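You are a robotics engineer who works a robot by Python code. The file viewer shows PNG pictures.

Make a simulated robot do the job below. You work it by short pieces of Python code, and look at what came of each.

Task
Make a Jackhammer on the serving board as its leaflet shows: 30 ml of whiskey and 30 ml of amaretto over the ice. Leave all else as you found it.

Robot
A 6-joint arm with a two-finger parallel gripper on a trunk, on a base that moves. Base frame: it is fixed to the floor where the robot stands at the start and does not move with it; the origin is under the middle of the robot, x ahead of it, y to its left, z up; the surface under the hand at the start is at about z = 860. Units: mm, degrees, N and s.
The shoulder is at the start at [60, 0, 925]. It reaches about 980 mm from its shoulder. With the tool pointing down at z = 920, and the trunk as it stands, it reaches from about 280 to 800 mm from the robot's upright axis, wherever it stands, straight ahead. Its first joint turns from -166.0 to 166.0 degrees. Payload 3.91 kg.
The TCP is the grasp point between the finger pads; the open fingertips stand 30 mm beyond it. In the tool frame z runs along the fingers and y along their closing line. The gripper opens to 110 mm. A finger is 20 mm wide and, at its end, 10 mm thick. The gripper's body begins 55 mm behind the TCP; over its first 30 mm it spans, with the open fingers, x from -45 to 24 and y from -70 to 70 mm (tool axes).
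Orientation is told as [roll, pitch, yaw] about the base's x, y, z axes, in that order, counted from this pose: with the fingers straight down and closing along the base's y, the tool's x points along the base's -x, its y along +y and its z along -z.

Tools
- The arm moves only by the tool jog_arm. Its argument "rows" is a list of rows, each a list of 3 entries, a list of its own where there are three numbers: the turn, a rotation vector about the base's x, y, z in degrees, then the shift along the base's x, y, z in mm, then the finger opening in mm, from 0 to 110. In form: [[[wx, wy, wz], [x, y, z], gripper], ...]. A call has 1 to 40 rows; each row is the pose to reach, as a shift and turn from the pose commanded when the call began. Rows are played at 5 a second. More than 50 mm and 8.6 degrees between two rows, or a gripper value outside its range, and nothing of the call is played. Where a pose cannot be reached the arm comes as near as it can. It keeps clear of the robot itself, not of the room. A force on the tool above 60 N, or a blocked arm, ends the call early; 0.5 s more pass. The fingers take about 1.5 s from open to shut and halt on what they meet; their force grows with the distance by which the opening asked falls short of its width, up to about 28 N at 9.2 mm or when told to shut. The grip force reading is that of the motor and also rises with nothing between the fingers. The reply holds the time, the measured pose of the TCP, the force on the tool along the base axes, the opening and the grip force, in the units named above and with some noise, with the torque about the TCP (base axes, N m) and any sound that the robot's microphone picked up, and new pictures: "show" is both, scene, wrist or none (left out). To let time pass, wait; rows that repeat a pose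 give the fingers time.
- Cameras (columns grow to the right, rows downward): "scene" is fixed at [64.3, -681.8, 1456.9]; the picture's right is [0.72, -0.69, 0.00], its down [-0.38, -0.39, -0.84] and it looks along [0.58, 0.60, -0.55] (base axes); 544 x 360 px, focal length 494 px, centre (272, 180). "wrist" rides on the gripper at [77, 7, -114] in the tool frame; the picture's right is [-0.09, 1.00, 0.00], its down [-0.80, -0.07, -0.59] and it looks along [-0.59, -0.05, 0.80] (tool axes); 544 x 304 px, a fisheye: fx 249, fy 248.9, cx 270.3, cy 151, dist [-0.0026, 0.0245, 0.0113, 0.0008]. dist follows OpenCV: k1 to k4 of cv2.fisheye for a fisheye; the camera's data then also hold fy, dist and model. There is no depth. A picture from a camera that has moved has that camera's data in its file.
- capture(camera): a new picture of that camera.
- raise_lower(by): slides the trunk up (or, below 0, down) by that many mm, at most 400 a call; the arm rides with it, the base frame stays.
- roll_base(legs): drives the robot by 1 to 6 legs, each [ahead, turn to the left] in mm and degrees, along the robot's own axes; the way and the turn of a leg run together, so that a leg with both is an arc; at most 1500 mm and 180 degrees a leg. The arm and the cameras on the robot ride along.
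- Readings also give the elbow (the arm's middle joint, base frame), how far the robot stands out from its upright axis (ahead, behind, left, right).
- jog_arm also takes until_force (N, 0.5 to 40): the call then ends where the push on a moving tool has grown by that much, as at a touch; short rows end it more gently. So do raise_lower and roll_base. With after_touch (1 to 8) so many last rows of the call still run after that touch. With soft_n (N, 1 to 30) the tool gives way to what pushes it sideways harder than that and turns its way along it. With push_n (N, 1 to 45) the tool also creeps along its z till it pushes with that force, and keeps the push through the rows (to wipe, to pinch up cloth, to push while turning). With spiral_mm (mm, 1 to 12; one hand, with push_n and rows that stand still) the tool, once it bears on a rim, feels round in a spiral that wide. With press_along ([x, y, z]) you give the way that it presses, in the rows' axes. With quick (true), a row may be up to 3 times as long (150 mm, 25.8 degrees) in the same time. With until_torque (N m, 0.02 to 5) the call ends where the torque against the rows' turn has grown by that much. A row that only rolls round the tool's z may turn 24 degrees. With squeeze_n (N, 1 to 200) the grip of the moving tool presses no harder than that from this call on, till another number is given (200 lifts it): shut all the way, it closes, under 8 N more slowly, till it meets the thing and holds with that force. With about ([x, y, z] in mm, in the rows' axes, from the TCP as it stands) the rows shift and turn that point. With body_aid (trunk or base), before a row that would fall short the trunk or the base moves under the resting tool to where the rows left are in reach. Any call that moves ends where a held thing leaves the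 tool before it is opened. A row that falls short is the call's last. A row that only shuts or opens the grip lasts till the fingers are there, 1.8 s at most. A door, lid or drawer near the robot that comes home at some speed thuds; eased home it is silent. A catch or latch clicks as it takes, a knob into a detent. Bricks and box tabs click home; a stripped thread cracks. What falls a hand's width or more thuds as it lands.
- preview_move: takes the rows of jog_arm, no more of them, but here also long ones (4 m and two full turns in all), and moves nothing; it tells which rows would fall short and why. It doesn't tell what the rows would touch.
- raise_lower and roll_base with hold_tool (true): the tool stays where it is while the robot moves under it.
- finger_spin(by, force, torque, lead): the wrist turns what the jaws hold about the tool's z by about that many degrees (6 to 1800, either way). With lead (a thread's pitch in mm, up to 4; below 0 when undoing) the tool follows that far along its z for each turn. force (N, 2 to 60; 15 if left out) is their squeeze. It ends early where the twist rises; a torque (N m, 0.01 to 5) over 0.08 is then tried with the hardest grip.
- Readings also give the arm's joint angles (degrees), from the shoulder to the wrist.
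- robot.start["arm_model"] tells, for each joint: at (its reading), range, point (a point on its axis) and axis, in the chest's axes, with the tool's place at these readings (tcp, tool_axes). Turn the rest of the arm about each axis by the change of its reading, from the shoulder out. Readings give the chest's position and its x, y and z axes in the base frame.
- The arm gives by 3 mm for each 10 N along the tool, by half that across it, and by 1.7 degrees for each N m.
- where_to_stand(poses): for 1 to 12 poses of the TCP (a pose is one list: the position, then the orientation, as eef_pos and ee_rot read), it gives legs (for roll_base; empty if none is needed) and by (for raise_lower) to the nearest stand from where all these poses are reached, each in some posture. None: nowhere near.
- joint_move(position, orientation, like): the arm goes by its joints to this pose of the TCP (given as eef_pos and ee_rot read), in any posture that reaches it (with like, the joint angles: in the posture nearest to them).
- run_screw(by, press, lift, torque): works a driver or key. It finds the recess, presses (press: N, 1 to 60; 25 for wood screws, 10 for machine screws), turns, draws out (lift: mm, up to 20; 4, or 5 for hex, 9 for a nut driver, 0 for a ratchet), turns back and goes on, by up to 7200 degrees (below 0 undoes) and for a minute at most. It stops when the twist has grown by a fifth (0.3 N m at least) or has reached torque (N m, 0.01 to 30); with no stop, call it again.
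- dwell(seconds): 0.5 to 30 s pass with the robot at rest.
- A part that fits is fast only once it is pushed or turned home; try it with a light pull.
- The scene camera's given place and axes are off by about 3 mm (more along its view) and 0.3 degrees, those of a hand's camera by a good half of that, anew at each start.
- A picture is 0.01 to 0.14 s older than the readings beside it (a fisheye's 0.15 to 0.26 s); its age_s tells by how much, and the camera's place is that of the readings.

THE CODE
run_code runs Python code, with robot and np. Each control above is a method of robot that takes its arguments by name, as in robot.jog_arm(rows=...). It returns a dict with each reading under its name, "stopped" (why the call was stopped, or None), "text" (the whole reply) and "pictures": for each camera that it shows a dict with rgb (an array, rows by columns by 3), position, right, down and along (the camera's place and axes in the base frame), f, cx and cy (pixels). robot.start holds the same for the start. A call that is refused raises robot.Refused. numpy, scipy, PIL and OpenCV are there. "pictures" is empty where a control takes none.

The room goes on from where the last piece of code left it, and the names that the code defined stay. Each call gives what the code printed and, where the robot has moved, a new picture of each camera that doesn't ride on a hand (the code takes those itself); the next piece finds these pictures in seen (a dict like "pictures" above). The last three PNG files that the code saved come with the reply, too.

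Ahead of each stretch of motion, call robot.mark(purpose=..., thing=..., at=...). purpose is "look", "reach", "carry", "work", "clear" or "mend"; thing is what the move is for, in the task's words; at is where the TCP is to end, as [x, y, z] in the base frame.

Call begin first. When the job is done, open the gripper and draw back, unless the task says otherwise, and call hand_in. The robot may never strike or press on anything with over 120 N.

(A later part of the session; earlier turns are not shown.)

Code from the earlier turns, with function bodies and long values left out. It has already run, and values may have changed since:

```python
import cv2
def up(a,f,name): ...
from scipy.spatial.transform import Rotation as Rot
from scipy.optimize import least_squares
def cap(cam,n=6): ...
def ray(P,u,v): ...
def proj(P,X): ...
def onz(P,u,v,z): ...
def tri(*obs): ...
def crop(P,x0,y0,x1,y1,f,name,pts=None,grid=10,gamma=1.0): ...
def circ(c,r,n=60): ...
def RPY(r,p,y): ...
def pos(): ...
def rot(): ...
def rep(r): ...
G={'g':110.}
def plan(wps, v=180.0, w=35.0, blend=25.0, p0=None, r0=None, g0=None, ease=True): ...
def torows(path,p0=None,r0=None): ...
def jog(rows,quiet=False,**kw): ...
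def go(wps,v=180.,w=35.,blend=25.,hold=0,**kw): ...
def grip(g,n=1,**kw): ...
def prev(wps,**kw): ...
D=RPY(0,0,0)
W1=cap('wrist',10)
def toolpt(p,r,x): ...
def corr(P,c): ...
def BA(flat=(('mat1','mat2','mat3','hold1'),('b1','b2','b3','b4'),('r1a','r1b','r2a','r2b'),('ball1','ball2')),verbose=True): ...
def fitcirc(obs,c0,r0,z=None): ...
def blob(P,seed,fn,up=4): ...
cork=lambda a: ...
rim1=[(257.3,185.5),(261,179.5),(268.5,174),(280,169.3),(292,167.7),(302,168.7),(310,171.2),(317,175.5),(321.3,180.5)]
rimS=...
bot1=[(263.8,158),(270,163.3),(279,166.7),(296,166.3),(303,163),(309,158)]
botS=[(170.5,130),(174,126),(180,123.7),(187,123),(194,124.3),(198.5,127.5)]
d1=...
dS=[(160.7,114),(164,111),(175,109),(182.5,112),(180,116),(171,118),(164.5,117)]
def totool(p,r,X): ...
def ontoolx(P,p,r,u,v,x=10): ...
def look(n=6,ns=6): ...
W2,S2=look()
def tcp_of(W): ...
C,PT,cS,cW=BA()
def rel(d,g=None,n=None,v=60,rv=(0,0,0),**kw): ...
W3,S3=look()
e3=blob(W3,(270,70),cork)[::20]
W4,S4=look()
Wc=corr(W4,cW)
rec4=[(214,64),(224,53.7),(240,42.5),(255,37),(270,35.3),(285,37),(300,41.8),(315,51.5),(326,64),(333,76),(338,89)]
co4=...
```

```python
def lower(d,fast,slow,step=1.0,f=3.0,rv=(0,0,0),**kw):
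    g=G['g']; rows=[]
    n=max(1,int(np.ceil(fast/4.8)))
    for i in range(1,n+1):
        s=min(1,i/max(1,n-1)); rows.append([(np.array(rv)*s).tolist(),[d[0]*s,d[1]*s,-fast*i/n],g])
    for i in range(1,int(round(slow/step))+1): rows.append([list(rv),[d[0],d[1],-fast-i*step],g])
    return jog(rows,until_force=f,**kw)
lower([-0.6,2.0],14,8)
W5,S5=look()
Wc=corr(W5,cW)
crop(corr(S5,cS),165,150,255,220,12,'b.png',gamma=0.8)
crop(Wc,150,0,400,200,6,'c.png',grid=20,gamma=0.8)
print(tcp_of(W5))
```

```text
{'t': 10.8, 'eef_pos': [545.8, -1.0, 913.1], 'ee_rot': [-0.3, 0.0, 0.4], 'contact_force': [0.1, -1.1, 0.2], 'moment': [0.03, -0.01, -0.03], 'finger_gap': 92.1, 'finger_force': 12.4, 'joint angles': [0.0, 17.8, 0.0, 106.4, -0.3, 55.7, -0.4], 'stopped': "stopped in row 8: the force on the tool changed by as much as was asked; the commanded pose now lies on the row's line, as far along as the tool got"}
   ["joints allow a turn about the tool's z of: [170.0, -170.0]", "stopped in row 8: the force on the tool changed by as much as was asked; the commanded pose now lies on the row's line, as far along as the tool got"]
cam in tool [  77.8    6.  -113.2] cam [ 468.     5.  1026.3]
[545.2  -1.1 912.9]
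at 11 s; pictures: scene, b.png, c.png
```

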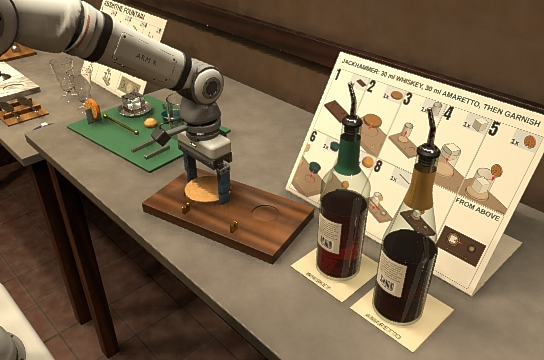

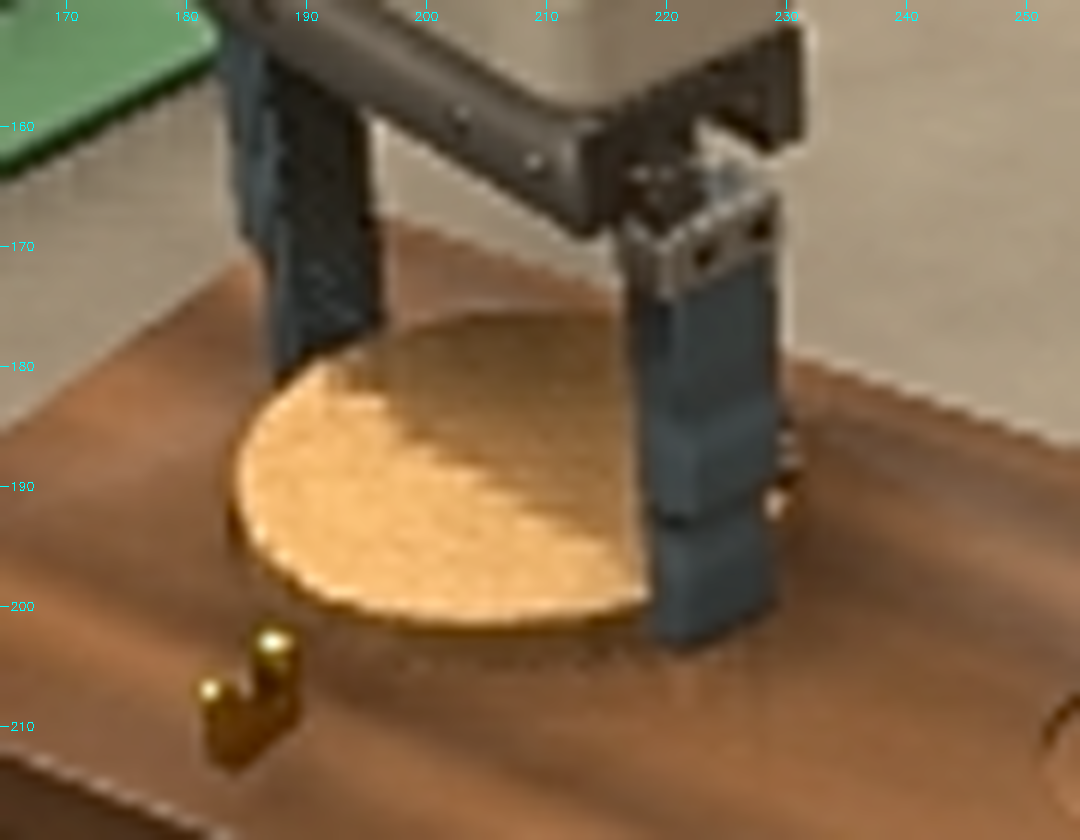

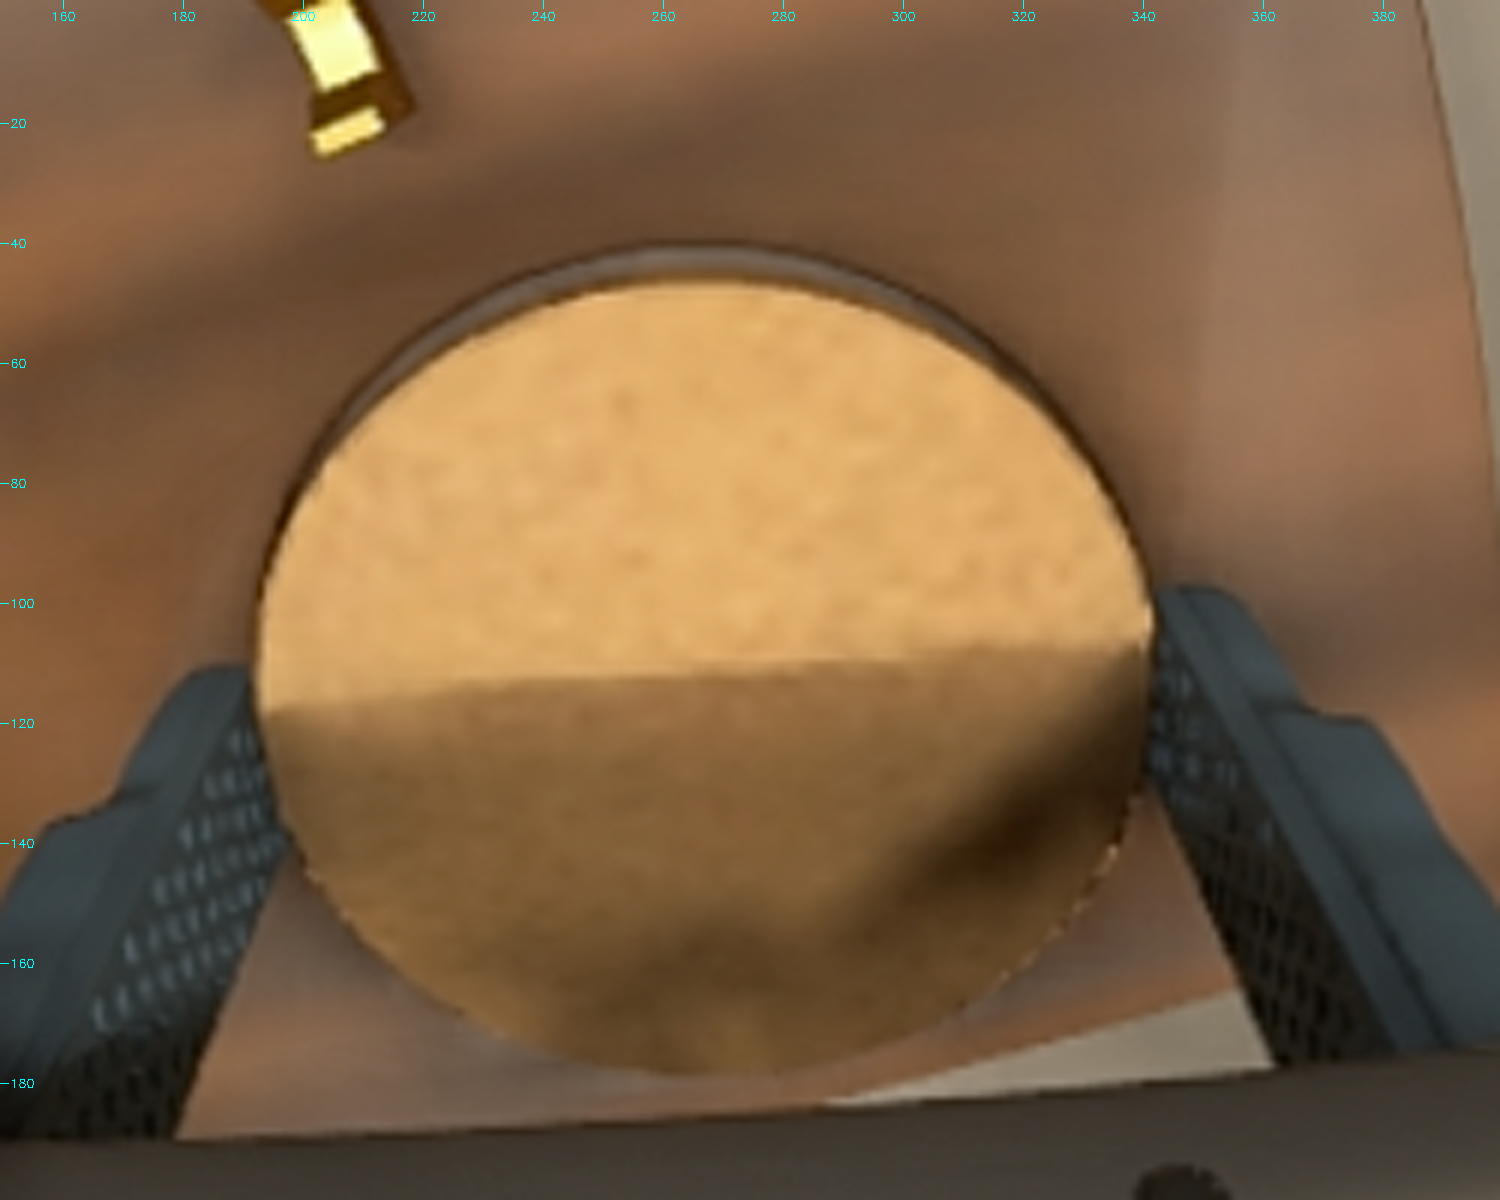

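```python
g=cv2.cvtColor(W5['rgb'],cv2.COLOR_RGB2GRAY).astype(float)
from scipy.ndimage import map_coordinates
pts=[]
for a in np.radians(np.arange(120,241,6)):
    rs=np.arange(47.0,54,0.1); X=np.array([545.5,-2.3,880])+np.outer(rs,[np.cos(a),np.sin(a),0]); uv=proj(Wc,X)
    val=map_coordinates(g,[uv[:,1],uv[:,0]],order=3); i=val.argmin(); pts.append(uv[i]); print(round(np.degrees(a)),round(rs[i],1),end='; ')
print(fitcirc([(Wc,pts)],[546,-4,880],49,z=880))
for z in (888.6,889.6,890.6): print('coaster',z,fitcirc([(Wc,co4)],[546,-4,903],47.5,z=z))
crop(Wc,180,25,360,130,9,'c.png',grid=20,gamma=0.6)
```

```text
120 50.0; 126 49.7; 132 49.9; 138 49.7; 144 49.9; 150 49.9; 156 49.7; 162 49.8; 168 49.9; 174 49.6; 180 49.7; 186 49.2; 192 49.0; 198 49.1; 204 48.8; 210 48.8; 216 48.5; 222 48.3; 228 48.3; 234 48.1; 240 48.2; (array([544.4,  -1.2,  48.4]), 0.22345775799346856)
coaster 888.6 (array([546. ,  -0.9,  48.2]), 0.3670995935650388)
coaster 889.6 (array([545.5,  -0.9,  47.8]), 0.36709959356559413)
coaster 890.6 (array([544.9,  -0.8,  47.5]), 0.36709959356614447)
at 11 s; pictures: c.png
```

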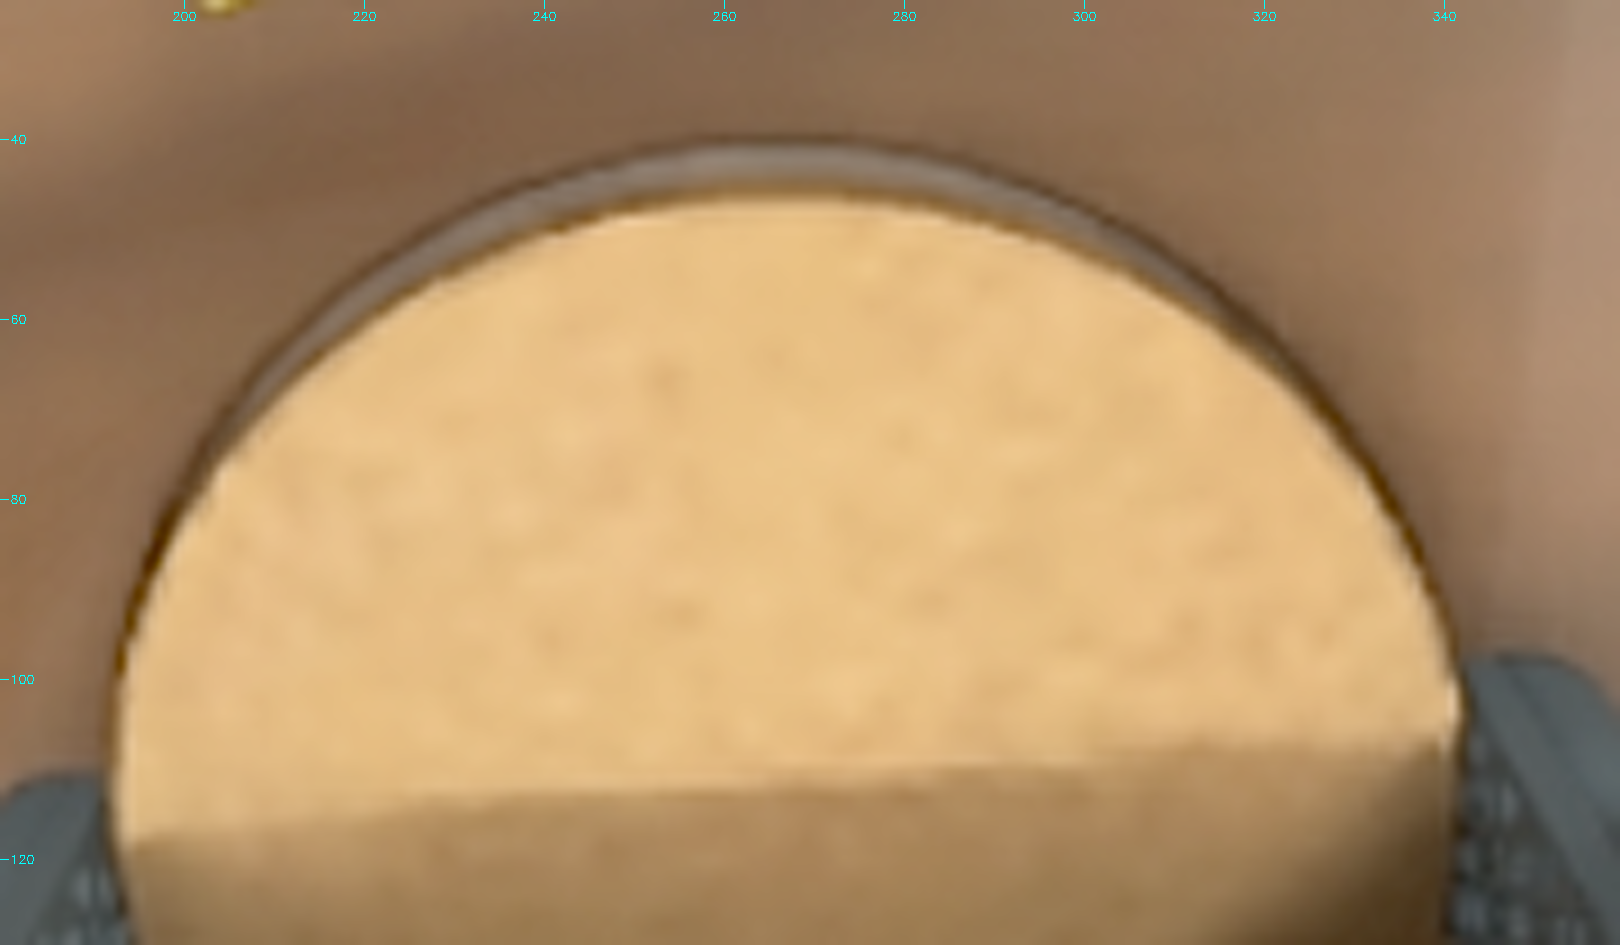

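```python
rows=[[[0,0,0],[-1.0,-0.3,-0.7*i],G['g']] for i in range(1,11)]
jog(rows,until_force=4)
W5,S5=look()
Wc=corr(W5,cW)
crop(Wc,180,25,360,130,9,'c.png',grid=20,gamma=0.6)
crop(corr(S5,cS),165,150,255,220,12,'b.png',gamma=0.8)
print(tcp_of(W5))
```

```text
{'t': 12.3, 'eef_pos': [545.8, -1.2, 912.9], 'ee_rot': [-0.2, 0.0, 0.5], 'contact_force': [1.1, 0.5, 1.6], 'moment': [0.07, 0.04, -0.02], 'finger_gap': 92.1, 'finger_force': 12.2, 'joint angles': [0.1, 17.7, 0.0, 106.6, -0.2, 55.7, -0.6], 'stopped': "stopped in row 5: the force on the tool changed by as much as was asked; the commanded pose now lies on the row's line, as far along as the tool got"}
   ["joints allow a turn about the tool's z of: [170.0, -170.0]", "stopped in row 5: the force on the tool changed by as much as was asked; the commanded pose now lies on the row's line, as far along as the tool got"]
cam in tool [  78.9    5.3 -113.5] cam [ 466.9    3.8 1026.4]
[544.2  -1.9 913. ]
at 12 s; pictures: scene, c.png, b.png
```

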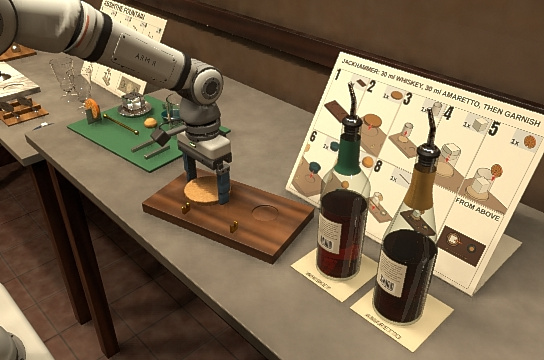

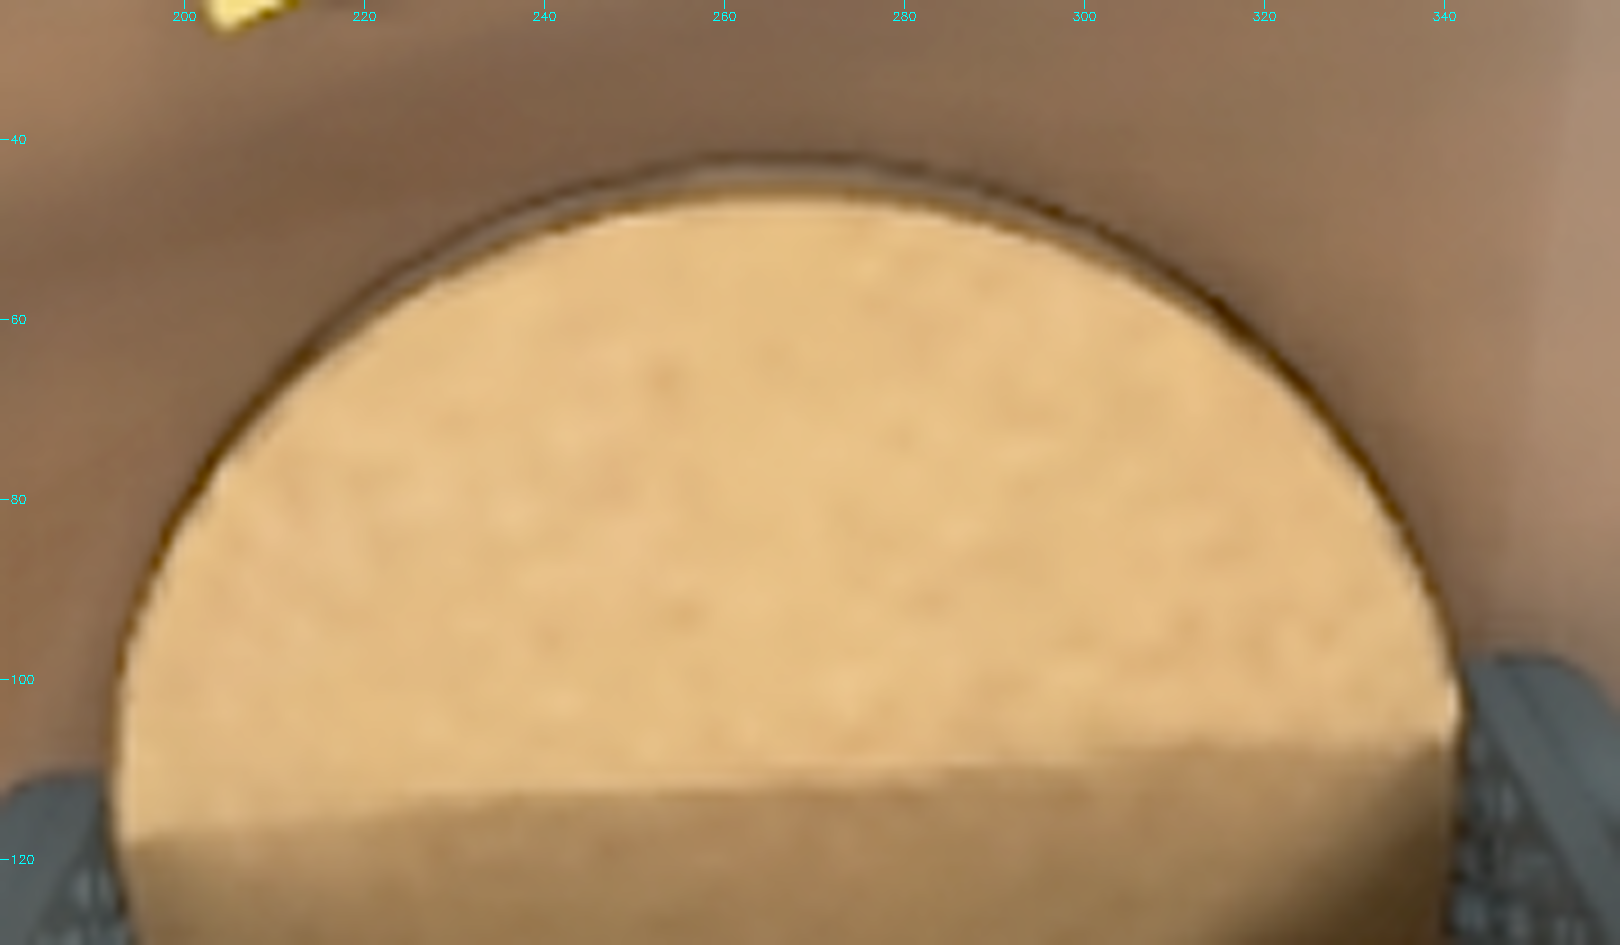

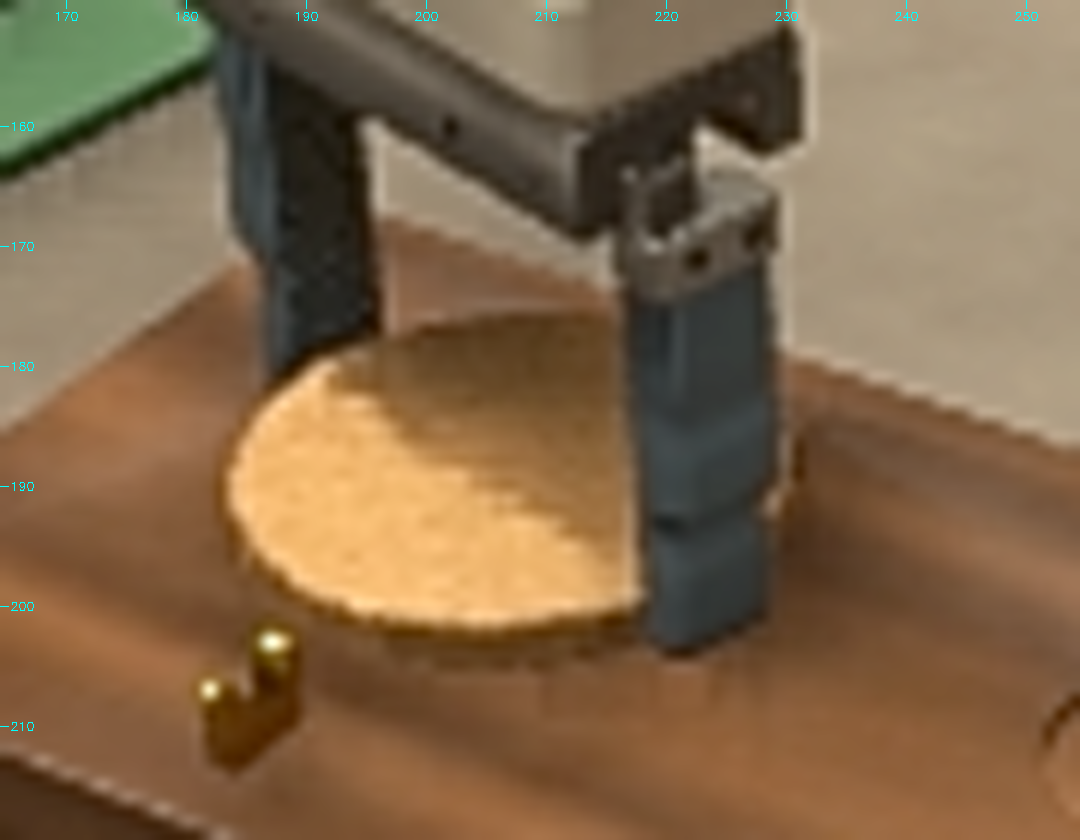

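```python
robot.mark(purpose='clear',thing='coaster',at=[545,-2,950])
grip(104)
robot.mark(purpose='reach',thing='glass',at=[677,257,945])
go([([545,-2,960],D,106),([590,90,1025],D,110),([677,257,1022],D,110)],v=190,blend=35,hold=1)
W6,S6=look()
Wc=corr(W6,cW)
crop(Wc,0,0,544,304,3,'a.png',grid=20,pts=[circ([677,257,963],37.6,40)])
crop(corr(S6,cS),165,160,255,220,12,'b.png',gamma=0.8,pts=[circ([545,-2,885.5],47.5,30)])
crop(Wc,170,0,390,190,7,'c.png',grid=10,gamma=0.8)
print(tcp_of(W6))
```

```text
{'t': 12.8, 'eef_pos': [545.9, -1.3, 912.9], 'ee_rot': [-0.2, 0.0, 0.5], 'contact_force': [1.1, 0.0, 0.8], 'moment': [-0.02, -0.01, 0.03], 'finger_gap': 104.3, 'finger_force': 0.1, 'joint angles': [0.2, 17.7, 0.0, 106.6, -0.1, 55.7, -0.7], 'stopped': None}
   ['mean force: [-0.03, -0.26, 0.67]', "joints allow a turn about the tool's z of: [170.0, -170.0]"]
{'t': 15.6, 'eef_pos': [674.9, 255.7, 1020.5], 'ee_rot': [-0.2, 0.1, 0.1], 'contact_force': [-0.3, 0.2, -0.4], 'moment': [0.0, 0.02, -0.01], 'finger_gap': 108.4, 'finger_force': 0.0, 'joint angles': [-22.6, 41.9, 0.0, 49.5, -0.1, 88.7, 22.6], 'stopped': None}
   ["joints allow a turn about the tool's z of: [150.0, -190.0]"]
cam in tool [  76.6    6.1 -114.4] cam [ 598.5  262.1 1135. ]
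[ 675.5  255.8 1021.5]
at 16 s; pictures: scene, a.png, b.png, c.png
```

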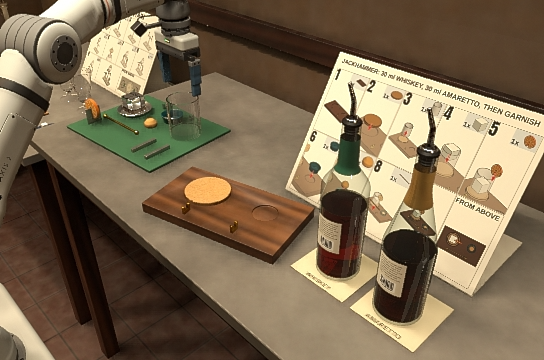

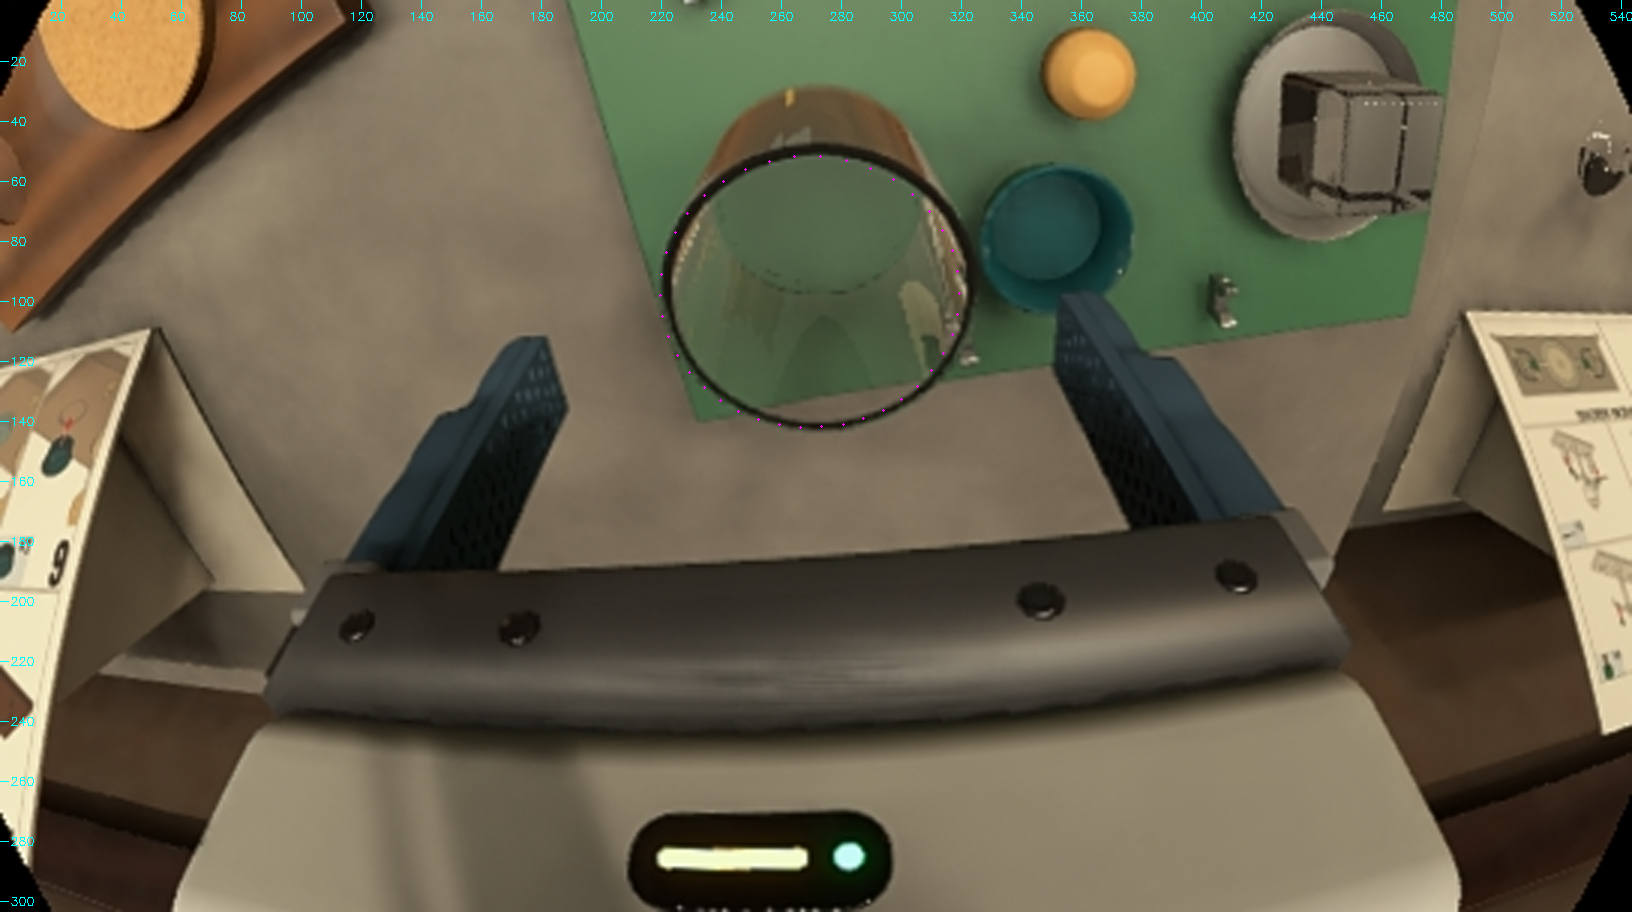

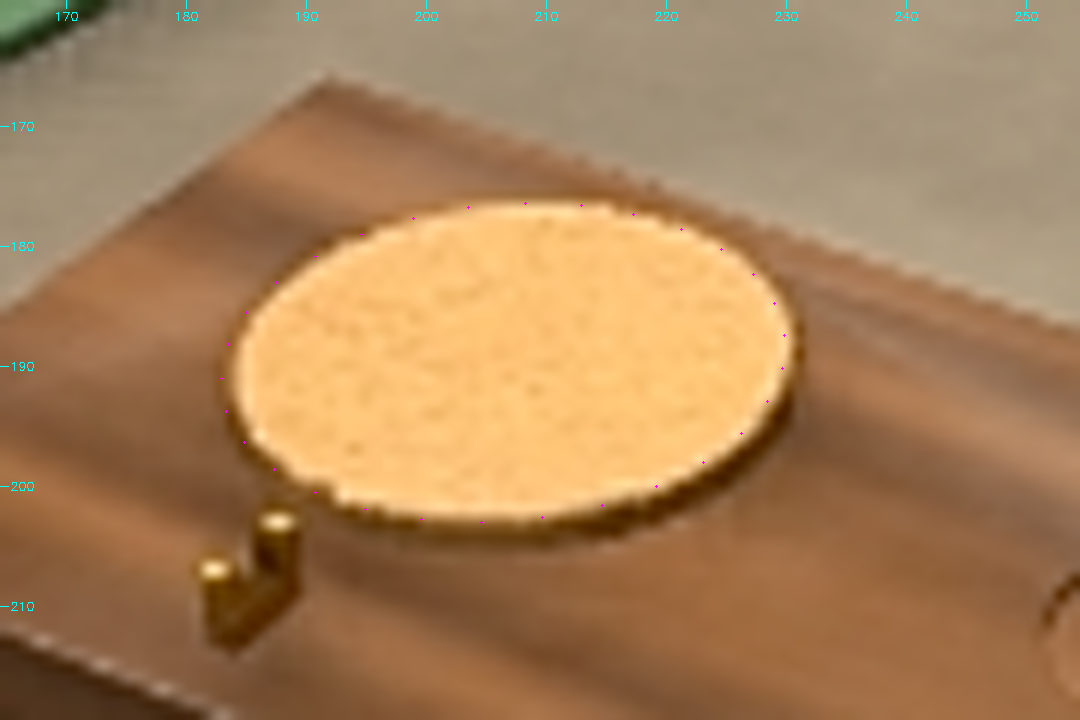

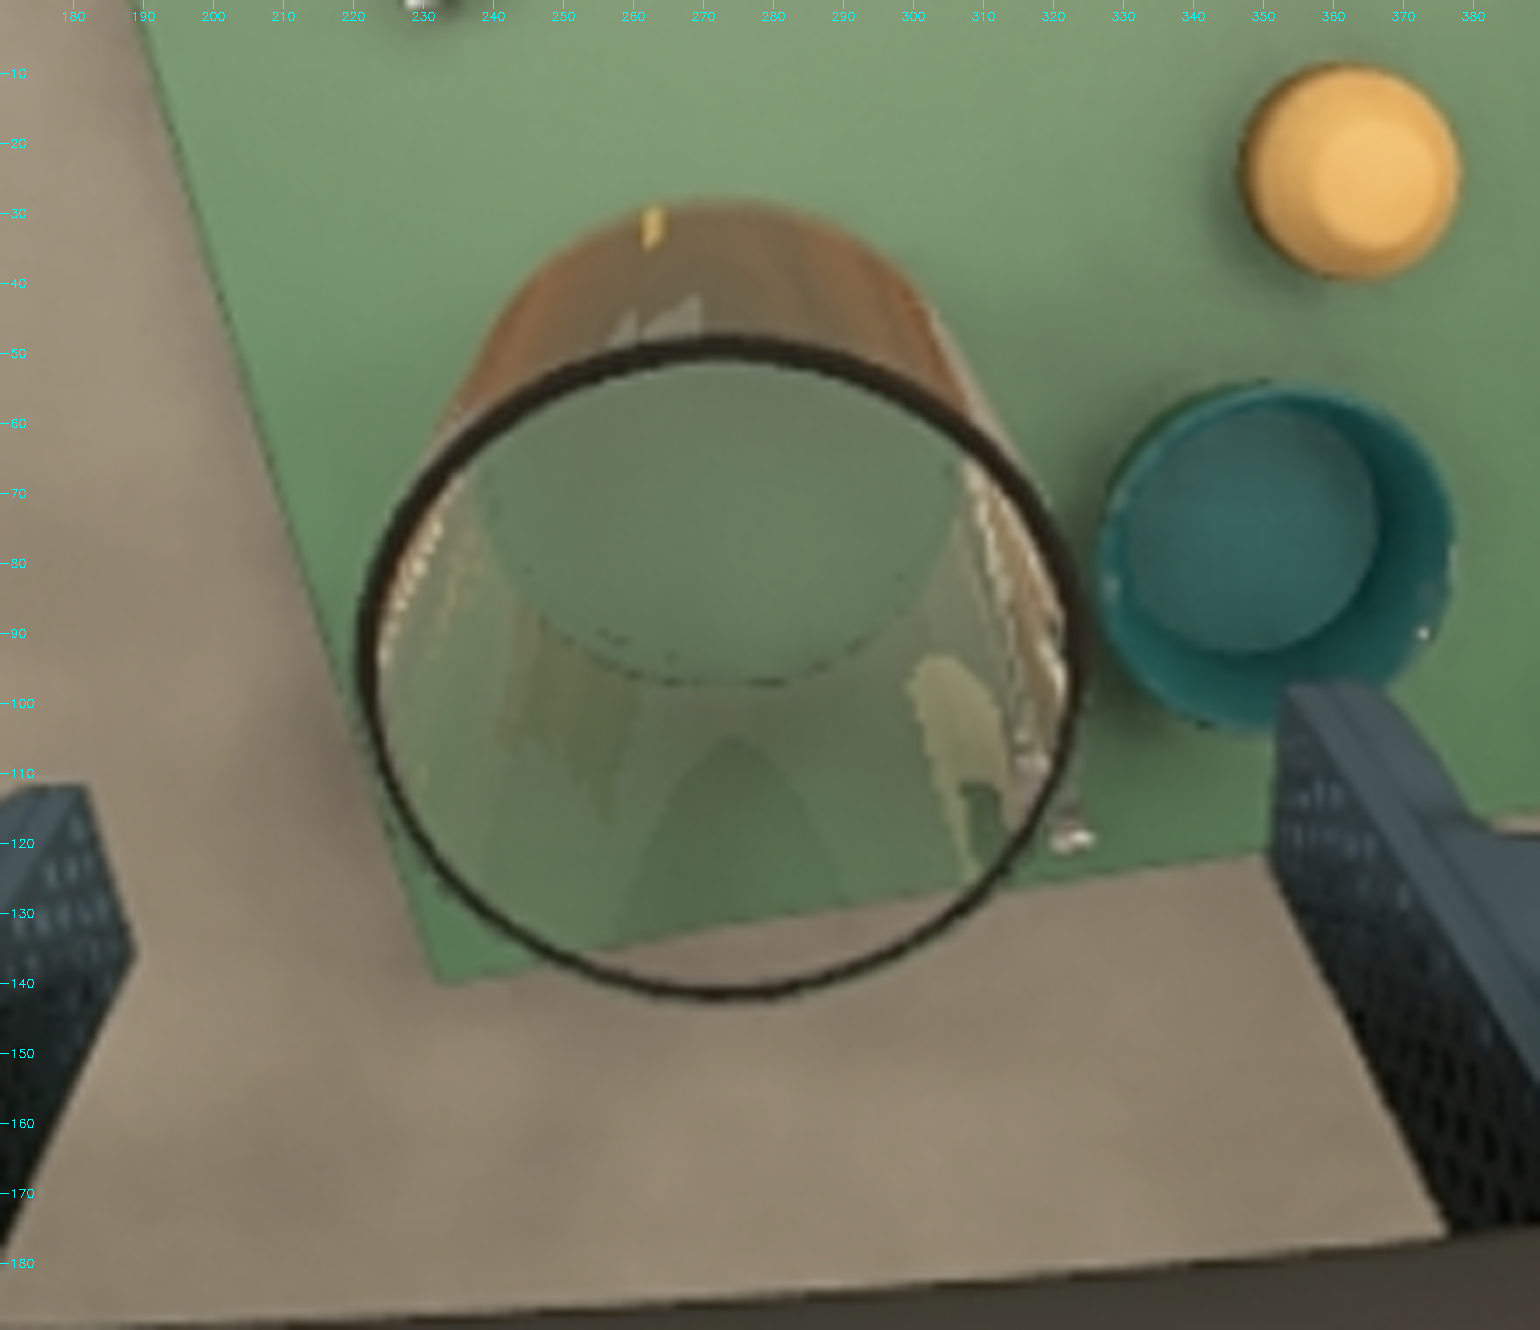

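```python
C['W6']=Wc
rimo=[(220.6,93),(222,81),(228,68),(240,57),(256,49.8),(273,47.3),(290,49.8),(306,57.5),(317,69),(323.3,83),(324.2,95),(321,112),(311,127.5),(296,138.3),(274,142.8),(252,139),(235,128),(224,112)]
rimi=[(223.2,93),(225,81),(231,70),(242,60),(257,53.3),(273,51),(289,53.3),(304,60.3),(314.5,71),(320.5,83),(321.5,95),(318.7,111),(309.5,126),(295,136.3),(274,140.7),(253,137),(236.5,126.5),(226,111)]
mid=(np.array(rimo)+np.array(rimi))/2
x,e=fitcirc([(C['W1'],rim1),(C['S'],rimS),(Wc,mid)],[677,257,963],38);print('rim',x,e)
print('outer',fitcirc([(Wc,rimo)],[677,257,963],38,z=x[3]),'inner',fitcirc([(Wc,rimi)],[677,257,963],38,z=x[3]))
bot6=[(238,72),(241,80),(247,89),(256,94),(265,96.8),(280,97),(290,93.3),(298,87),(305,76)]
print('inner bottom',fitcirc([(C['W1'],bot1),(C['S'],botS),(Wc,bot6)],[690,255,875],36))
d6=[(326.5,80),(329,69),(338,59),(352,54.3),(366,57),(375,66),(377.3,78),(374,91),(348,104),(337,100),(329,91)]
print('dish',fitcirc([(C['W1'],d1),(C['S'],dS),(Wc,d6)],[700,340,885],28))
crop(Wc,395,0,500,115,11,'a.png',gamma=0.7)
crop(W2,420,115,520,210,12,'b.png',gamma=0.7)
crop(W1,390,88,465,160,16,'c.png',gamma=0.7)
```

```text
rim [675.9 259.1  38.2 963.7] 0.8095141578146691
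outer (array([675.5, 259.5,  39.4]), 0.4523601610369745) inner (array([675.9, 259.4,  37.2]), 0.37611306233991115)
inner bottom (array([677.3, 259.2,  37.8, 872.8]), 0.36458440833782524)
dish (array([693.6, 343.6,  28.9, 886.5]), 0.9187380654195824)
at 16 s; pictures: a.png, b.png, c.png
```

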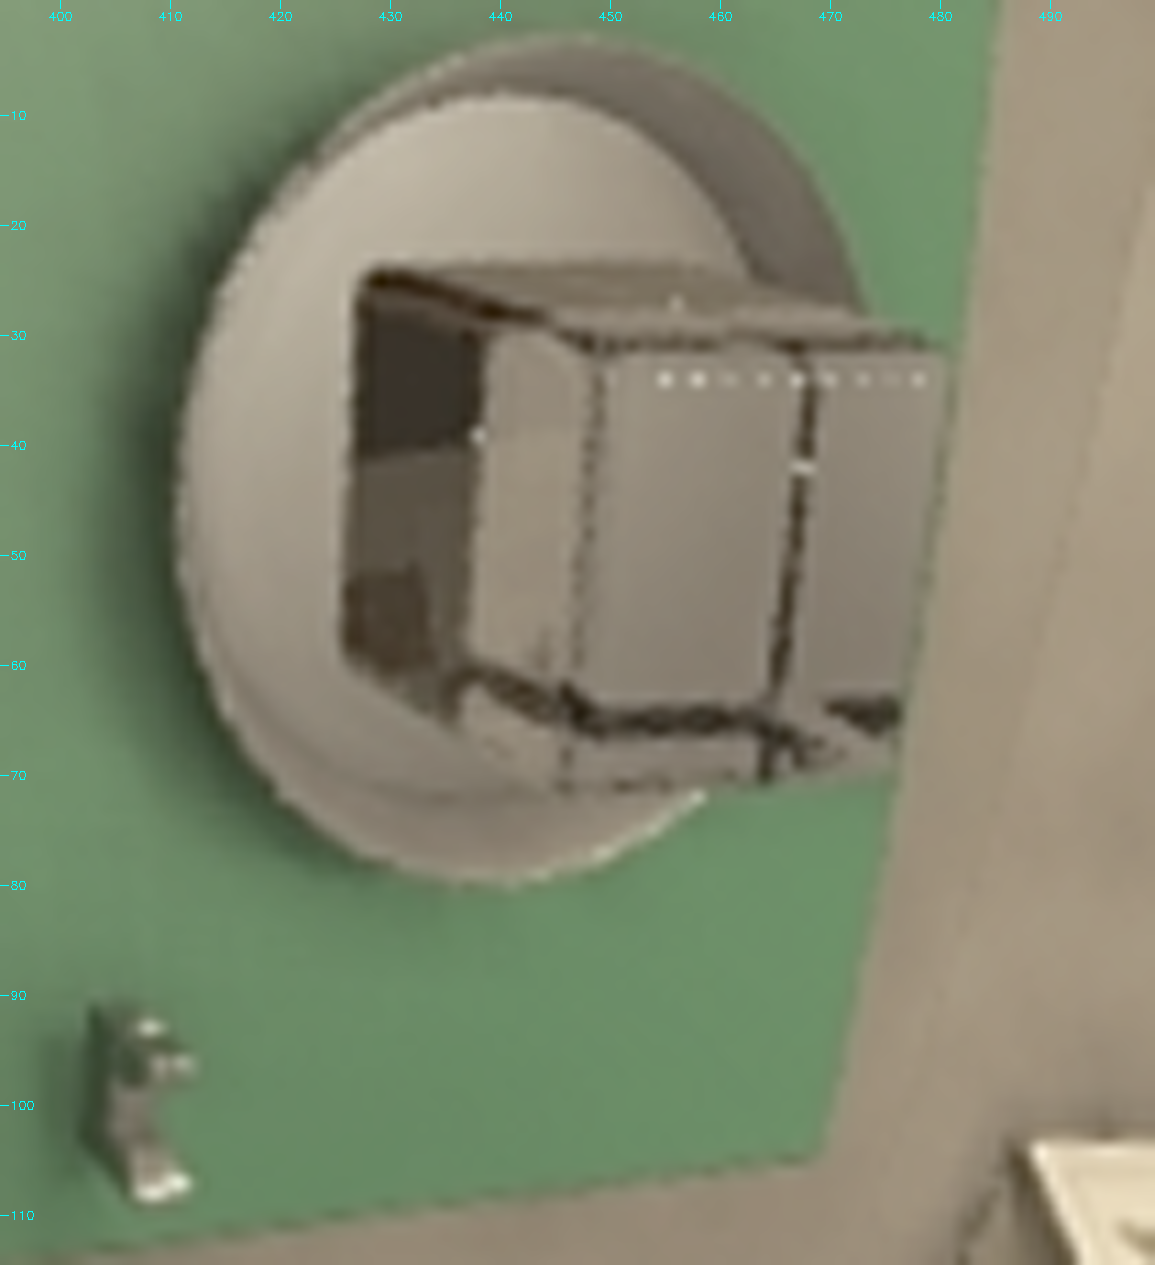

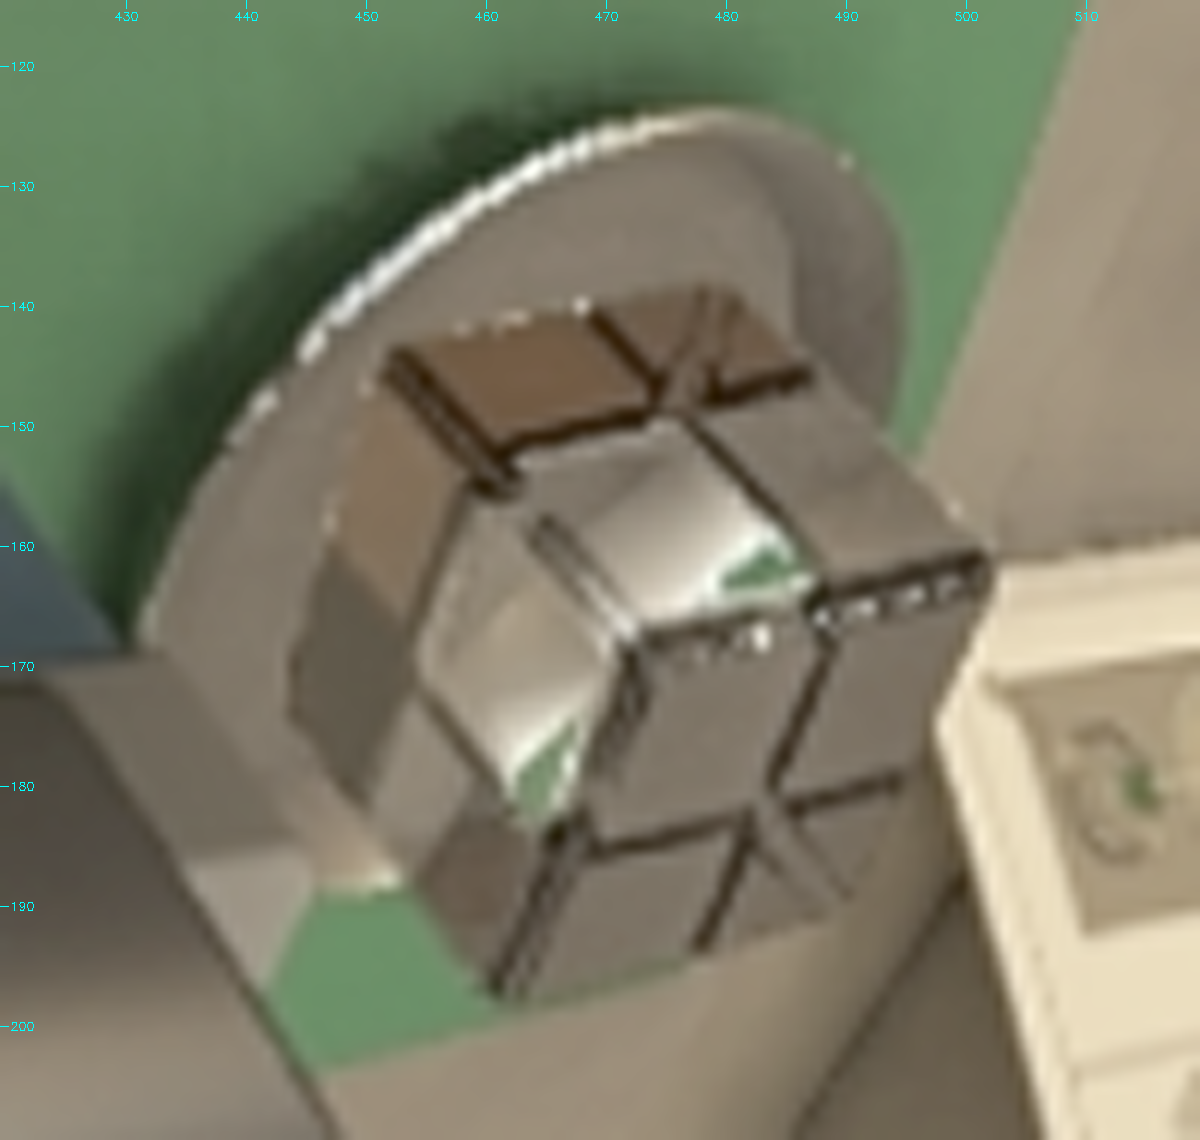

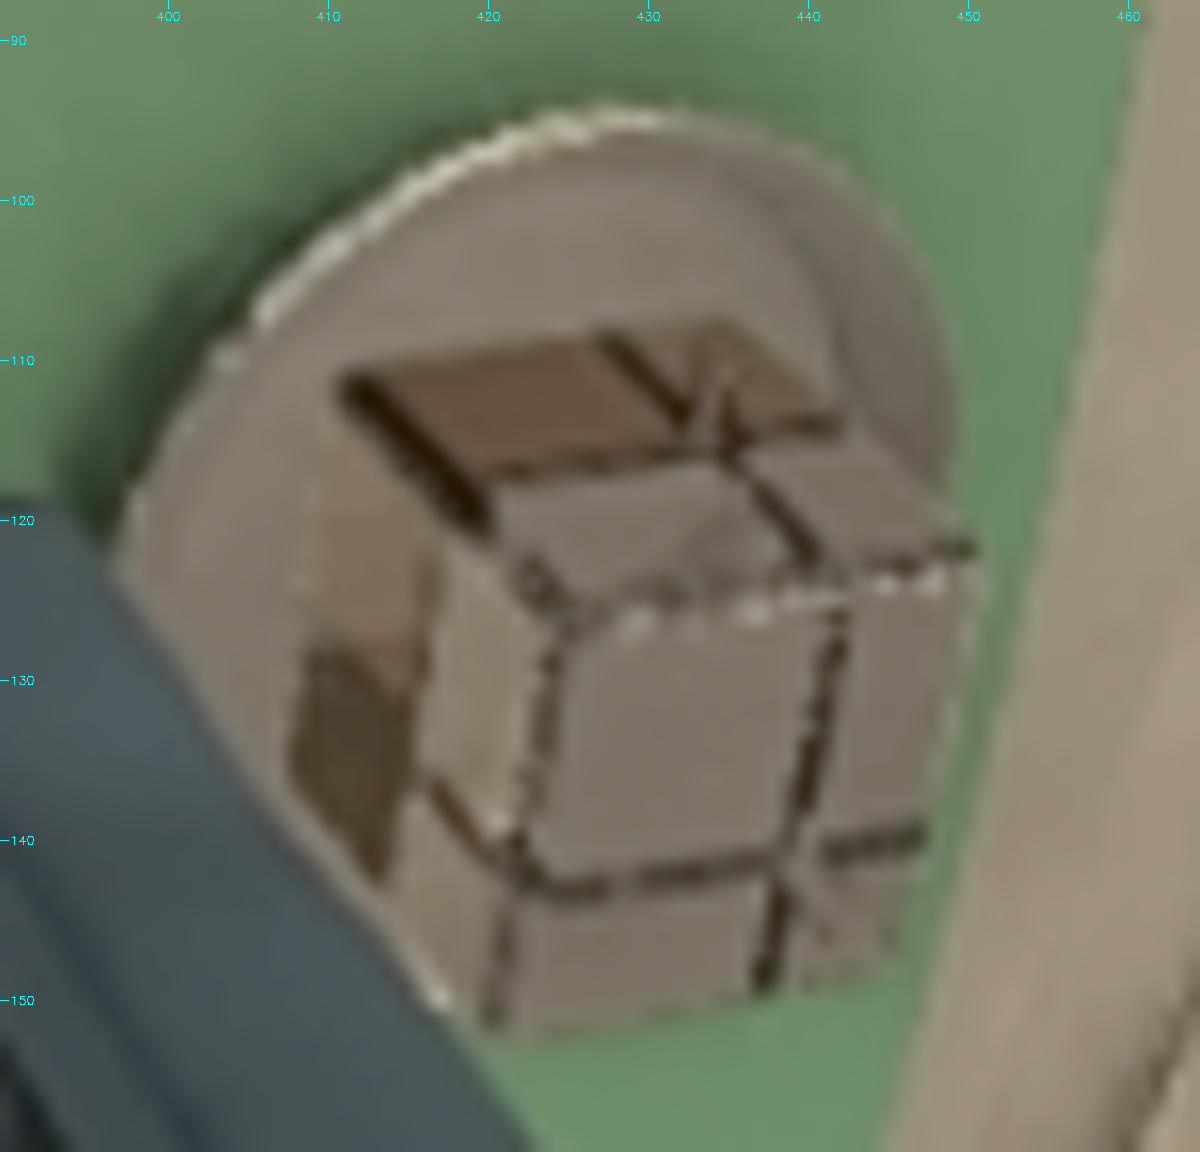

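```python
ice={'W6':{(-1,-1,0):(427,23.5),(1,-1,0):(425,59.3),(-1,-1,1):(449,30.5),(-1,1,1):(481,30.5),(1,-1,1):(445.8,71.8),(1,1,1):(476,69.5)},
'W2':{(-1,-1,0):(451,143.7),(-1,1,0):(480,137.8),(1,-1,0):(443,174),(-1,-1,1):(472,167.7),(-1,1,1):(503,161),(1,-1,1):(461,199),(1,1,1):(490.5,190.5)},
'W1':{(-1,-1,0):(410.2,110.7),(-1,1,0):(435,107),(-1,-1,1):(424.5,126),(-1,1,1):(451,122),(1,-1,1):(420,152.7),(1,1,1):(445.5,148),(1,-1,0):(407.3,135.5)}}
def cubept(x,k): return np.array([x[0],x[1],x[2]])+RPY(0,0,x[4]).apply([k[0]*x[3]/2,k[1]*x[3]/2,k[2]*x[5]])
s=least_squares(lambda x:np.concatenate([proj(C[v],cubept(x,k))-uv for v in ice for k,uv in ice[v].items()]),[660,480,870,45,5,45]);print('ice',s.x,np.sqrt(np.mean(s.fun**2)))
ICE=s.x
rel([0.4,3.4,-73],96,v=110)
grip(60,squeeze_n=16)
W7,S7=look()
crop(corr(S7,cS),140,50,230,160,9,'b.png',gamma=0.8)
crop(W7,0,0,544,304,3,'a.png',grid=20)
print(tcp_of(W7))
```

```text
ice [648.1 456.9 874.5  42.5   6.8  42.1] 0.990304780588796
{'t': 17.1, 'eef_pos': [676.2, 258.7, 947.9], 'ee_rot': [-0.2, 0.1, 0.0], 'contact_force': [-0.2, 0.7, 0.9], 'moment': [-0.02, -0.03, -0.01], 'finger_gap': 96.2, 'finger_force': 0.0, 'joint angles': [-22.8, 42.6, 0.0, 59.5, -0.1, 78.1, 22.8], 'stopped': None}
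   ["joints allow a turn about the tool's z of: [150.0, -190.0]"]
{'t': 18.7, 'eef_pos': [676.4, 258.7, 948.0], 'ee_rot': [-0.1, 0.2, 0.0], 'contact_force': [-1.2, -1.1, -0.2], 'moment': [0.05, 0.03, 0.03], 'finger_gap': 77.1, 'finger_force': 13.9, 'joint angles': [-22.8, 42.7, 0.0, 59.3, 0.0, 78.2, 22.7], 'stopped': None}
   ['mean force: [0.04, -0.48, 0.39]', "joints allow a turn about the tool's z of: [150.0, -190.0]"]
cam in tool [  77.9    5.4 -115.2] cam [ 598.9  264.3 1063.5]
[675.7 258.1 949.8]
at 19 s; pictures: scene, b.png, a.png
```

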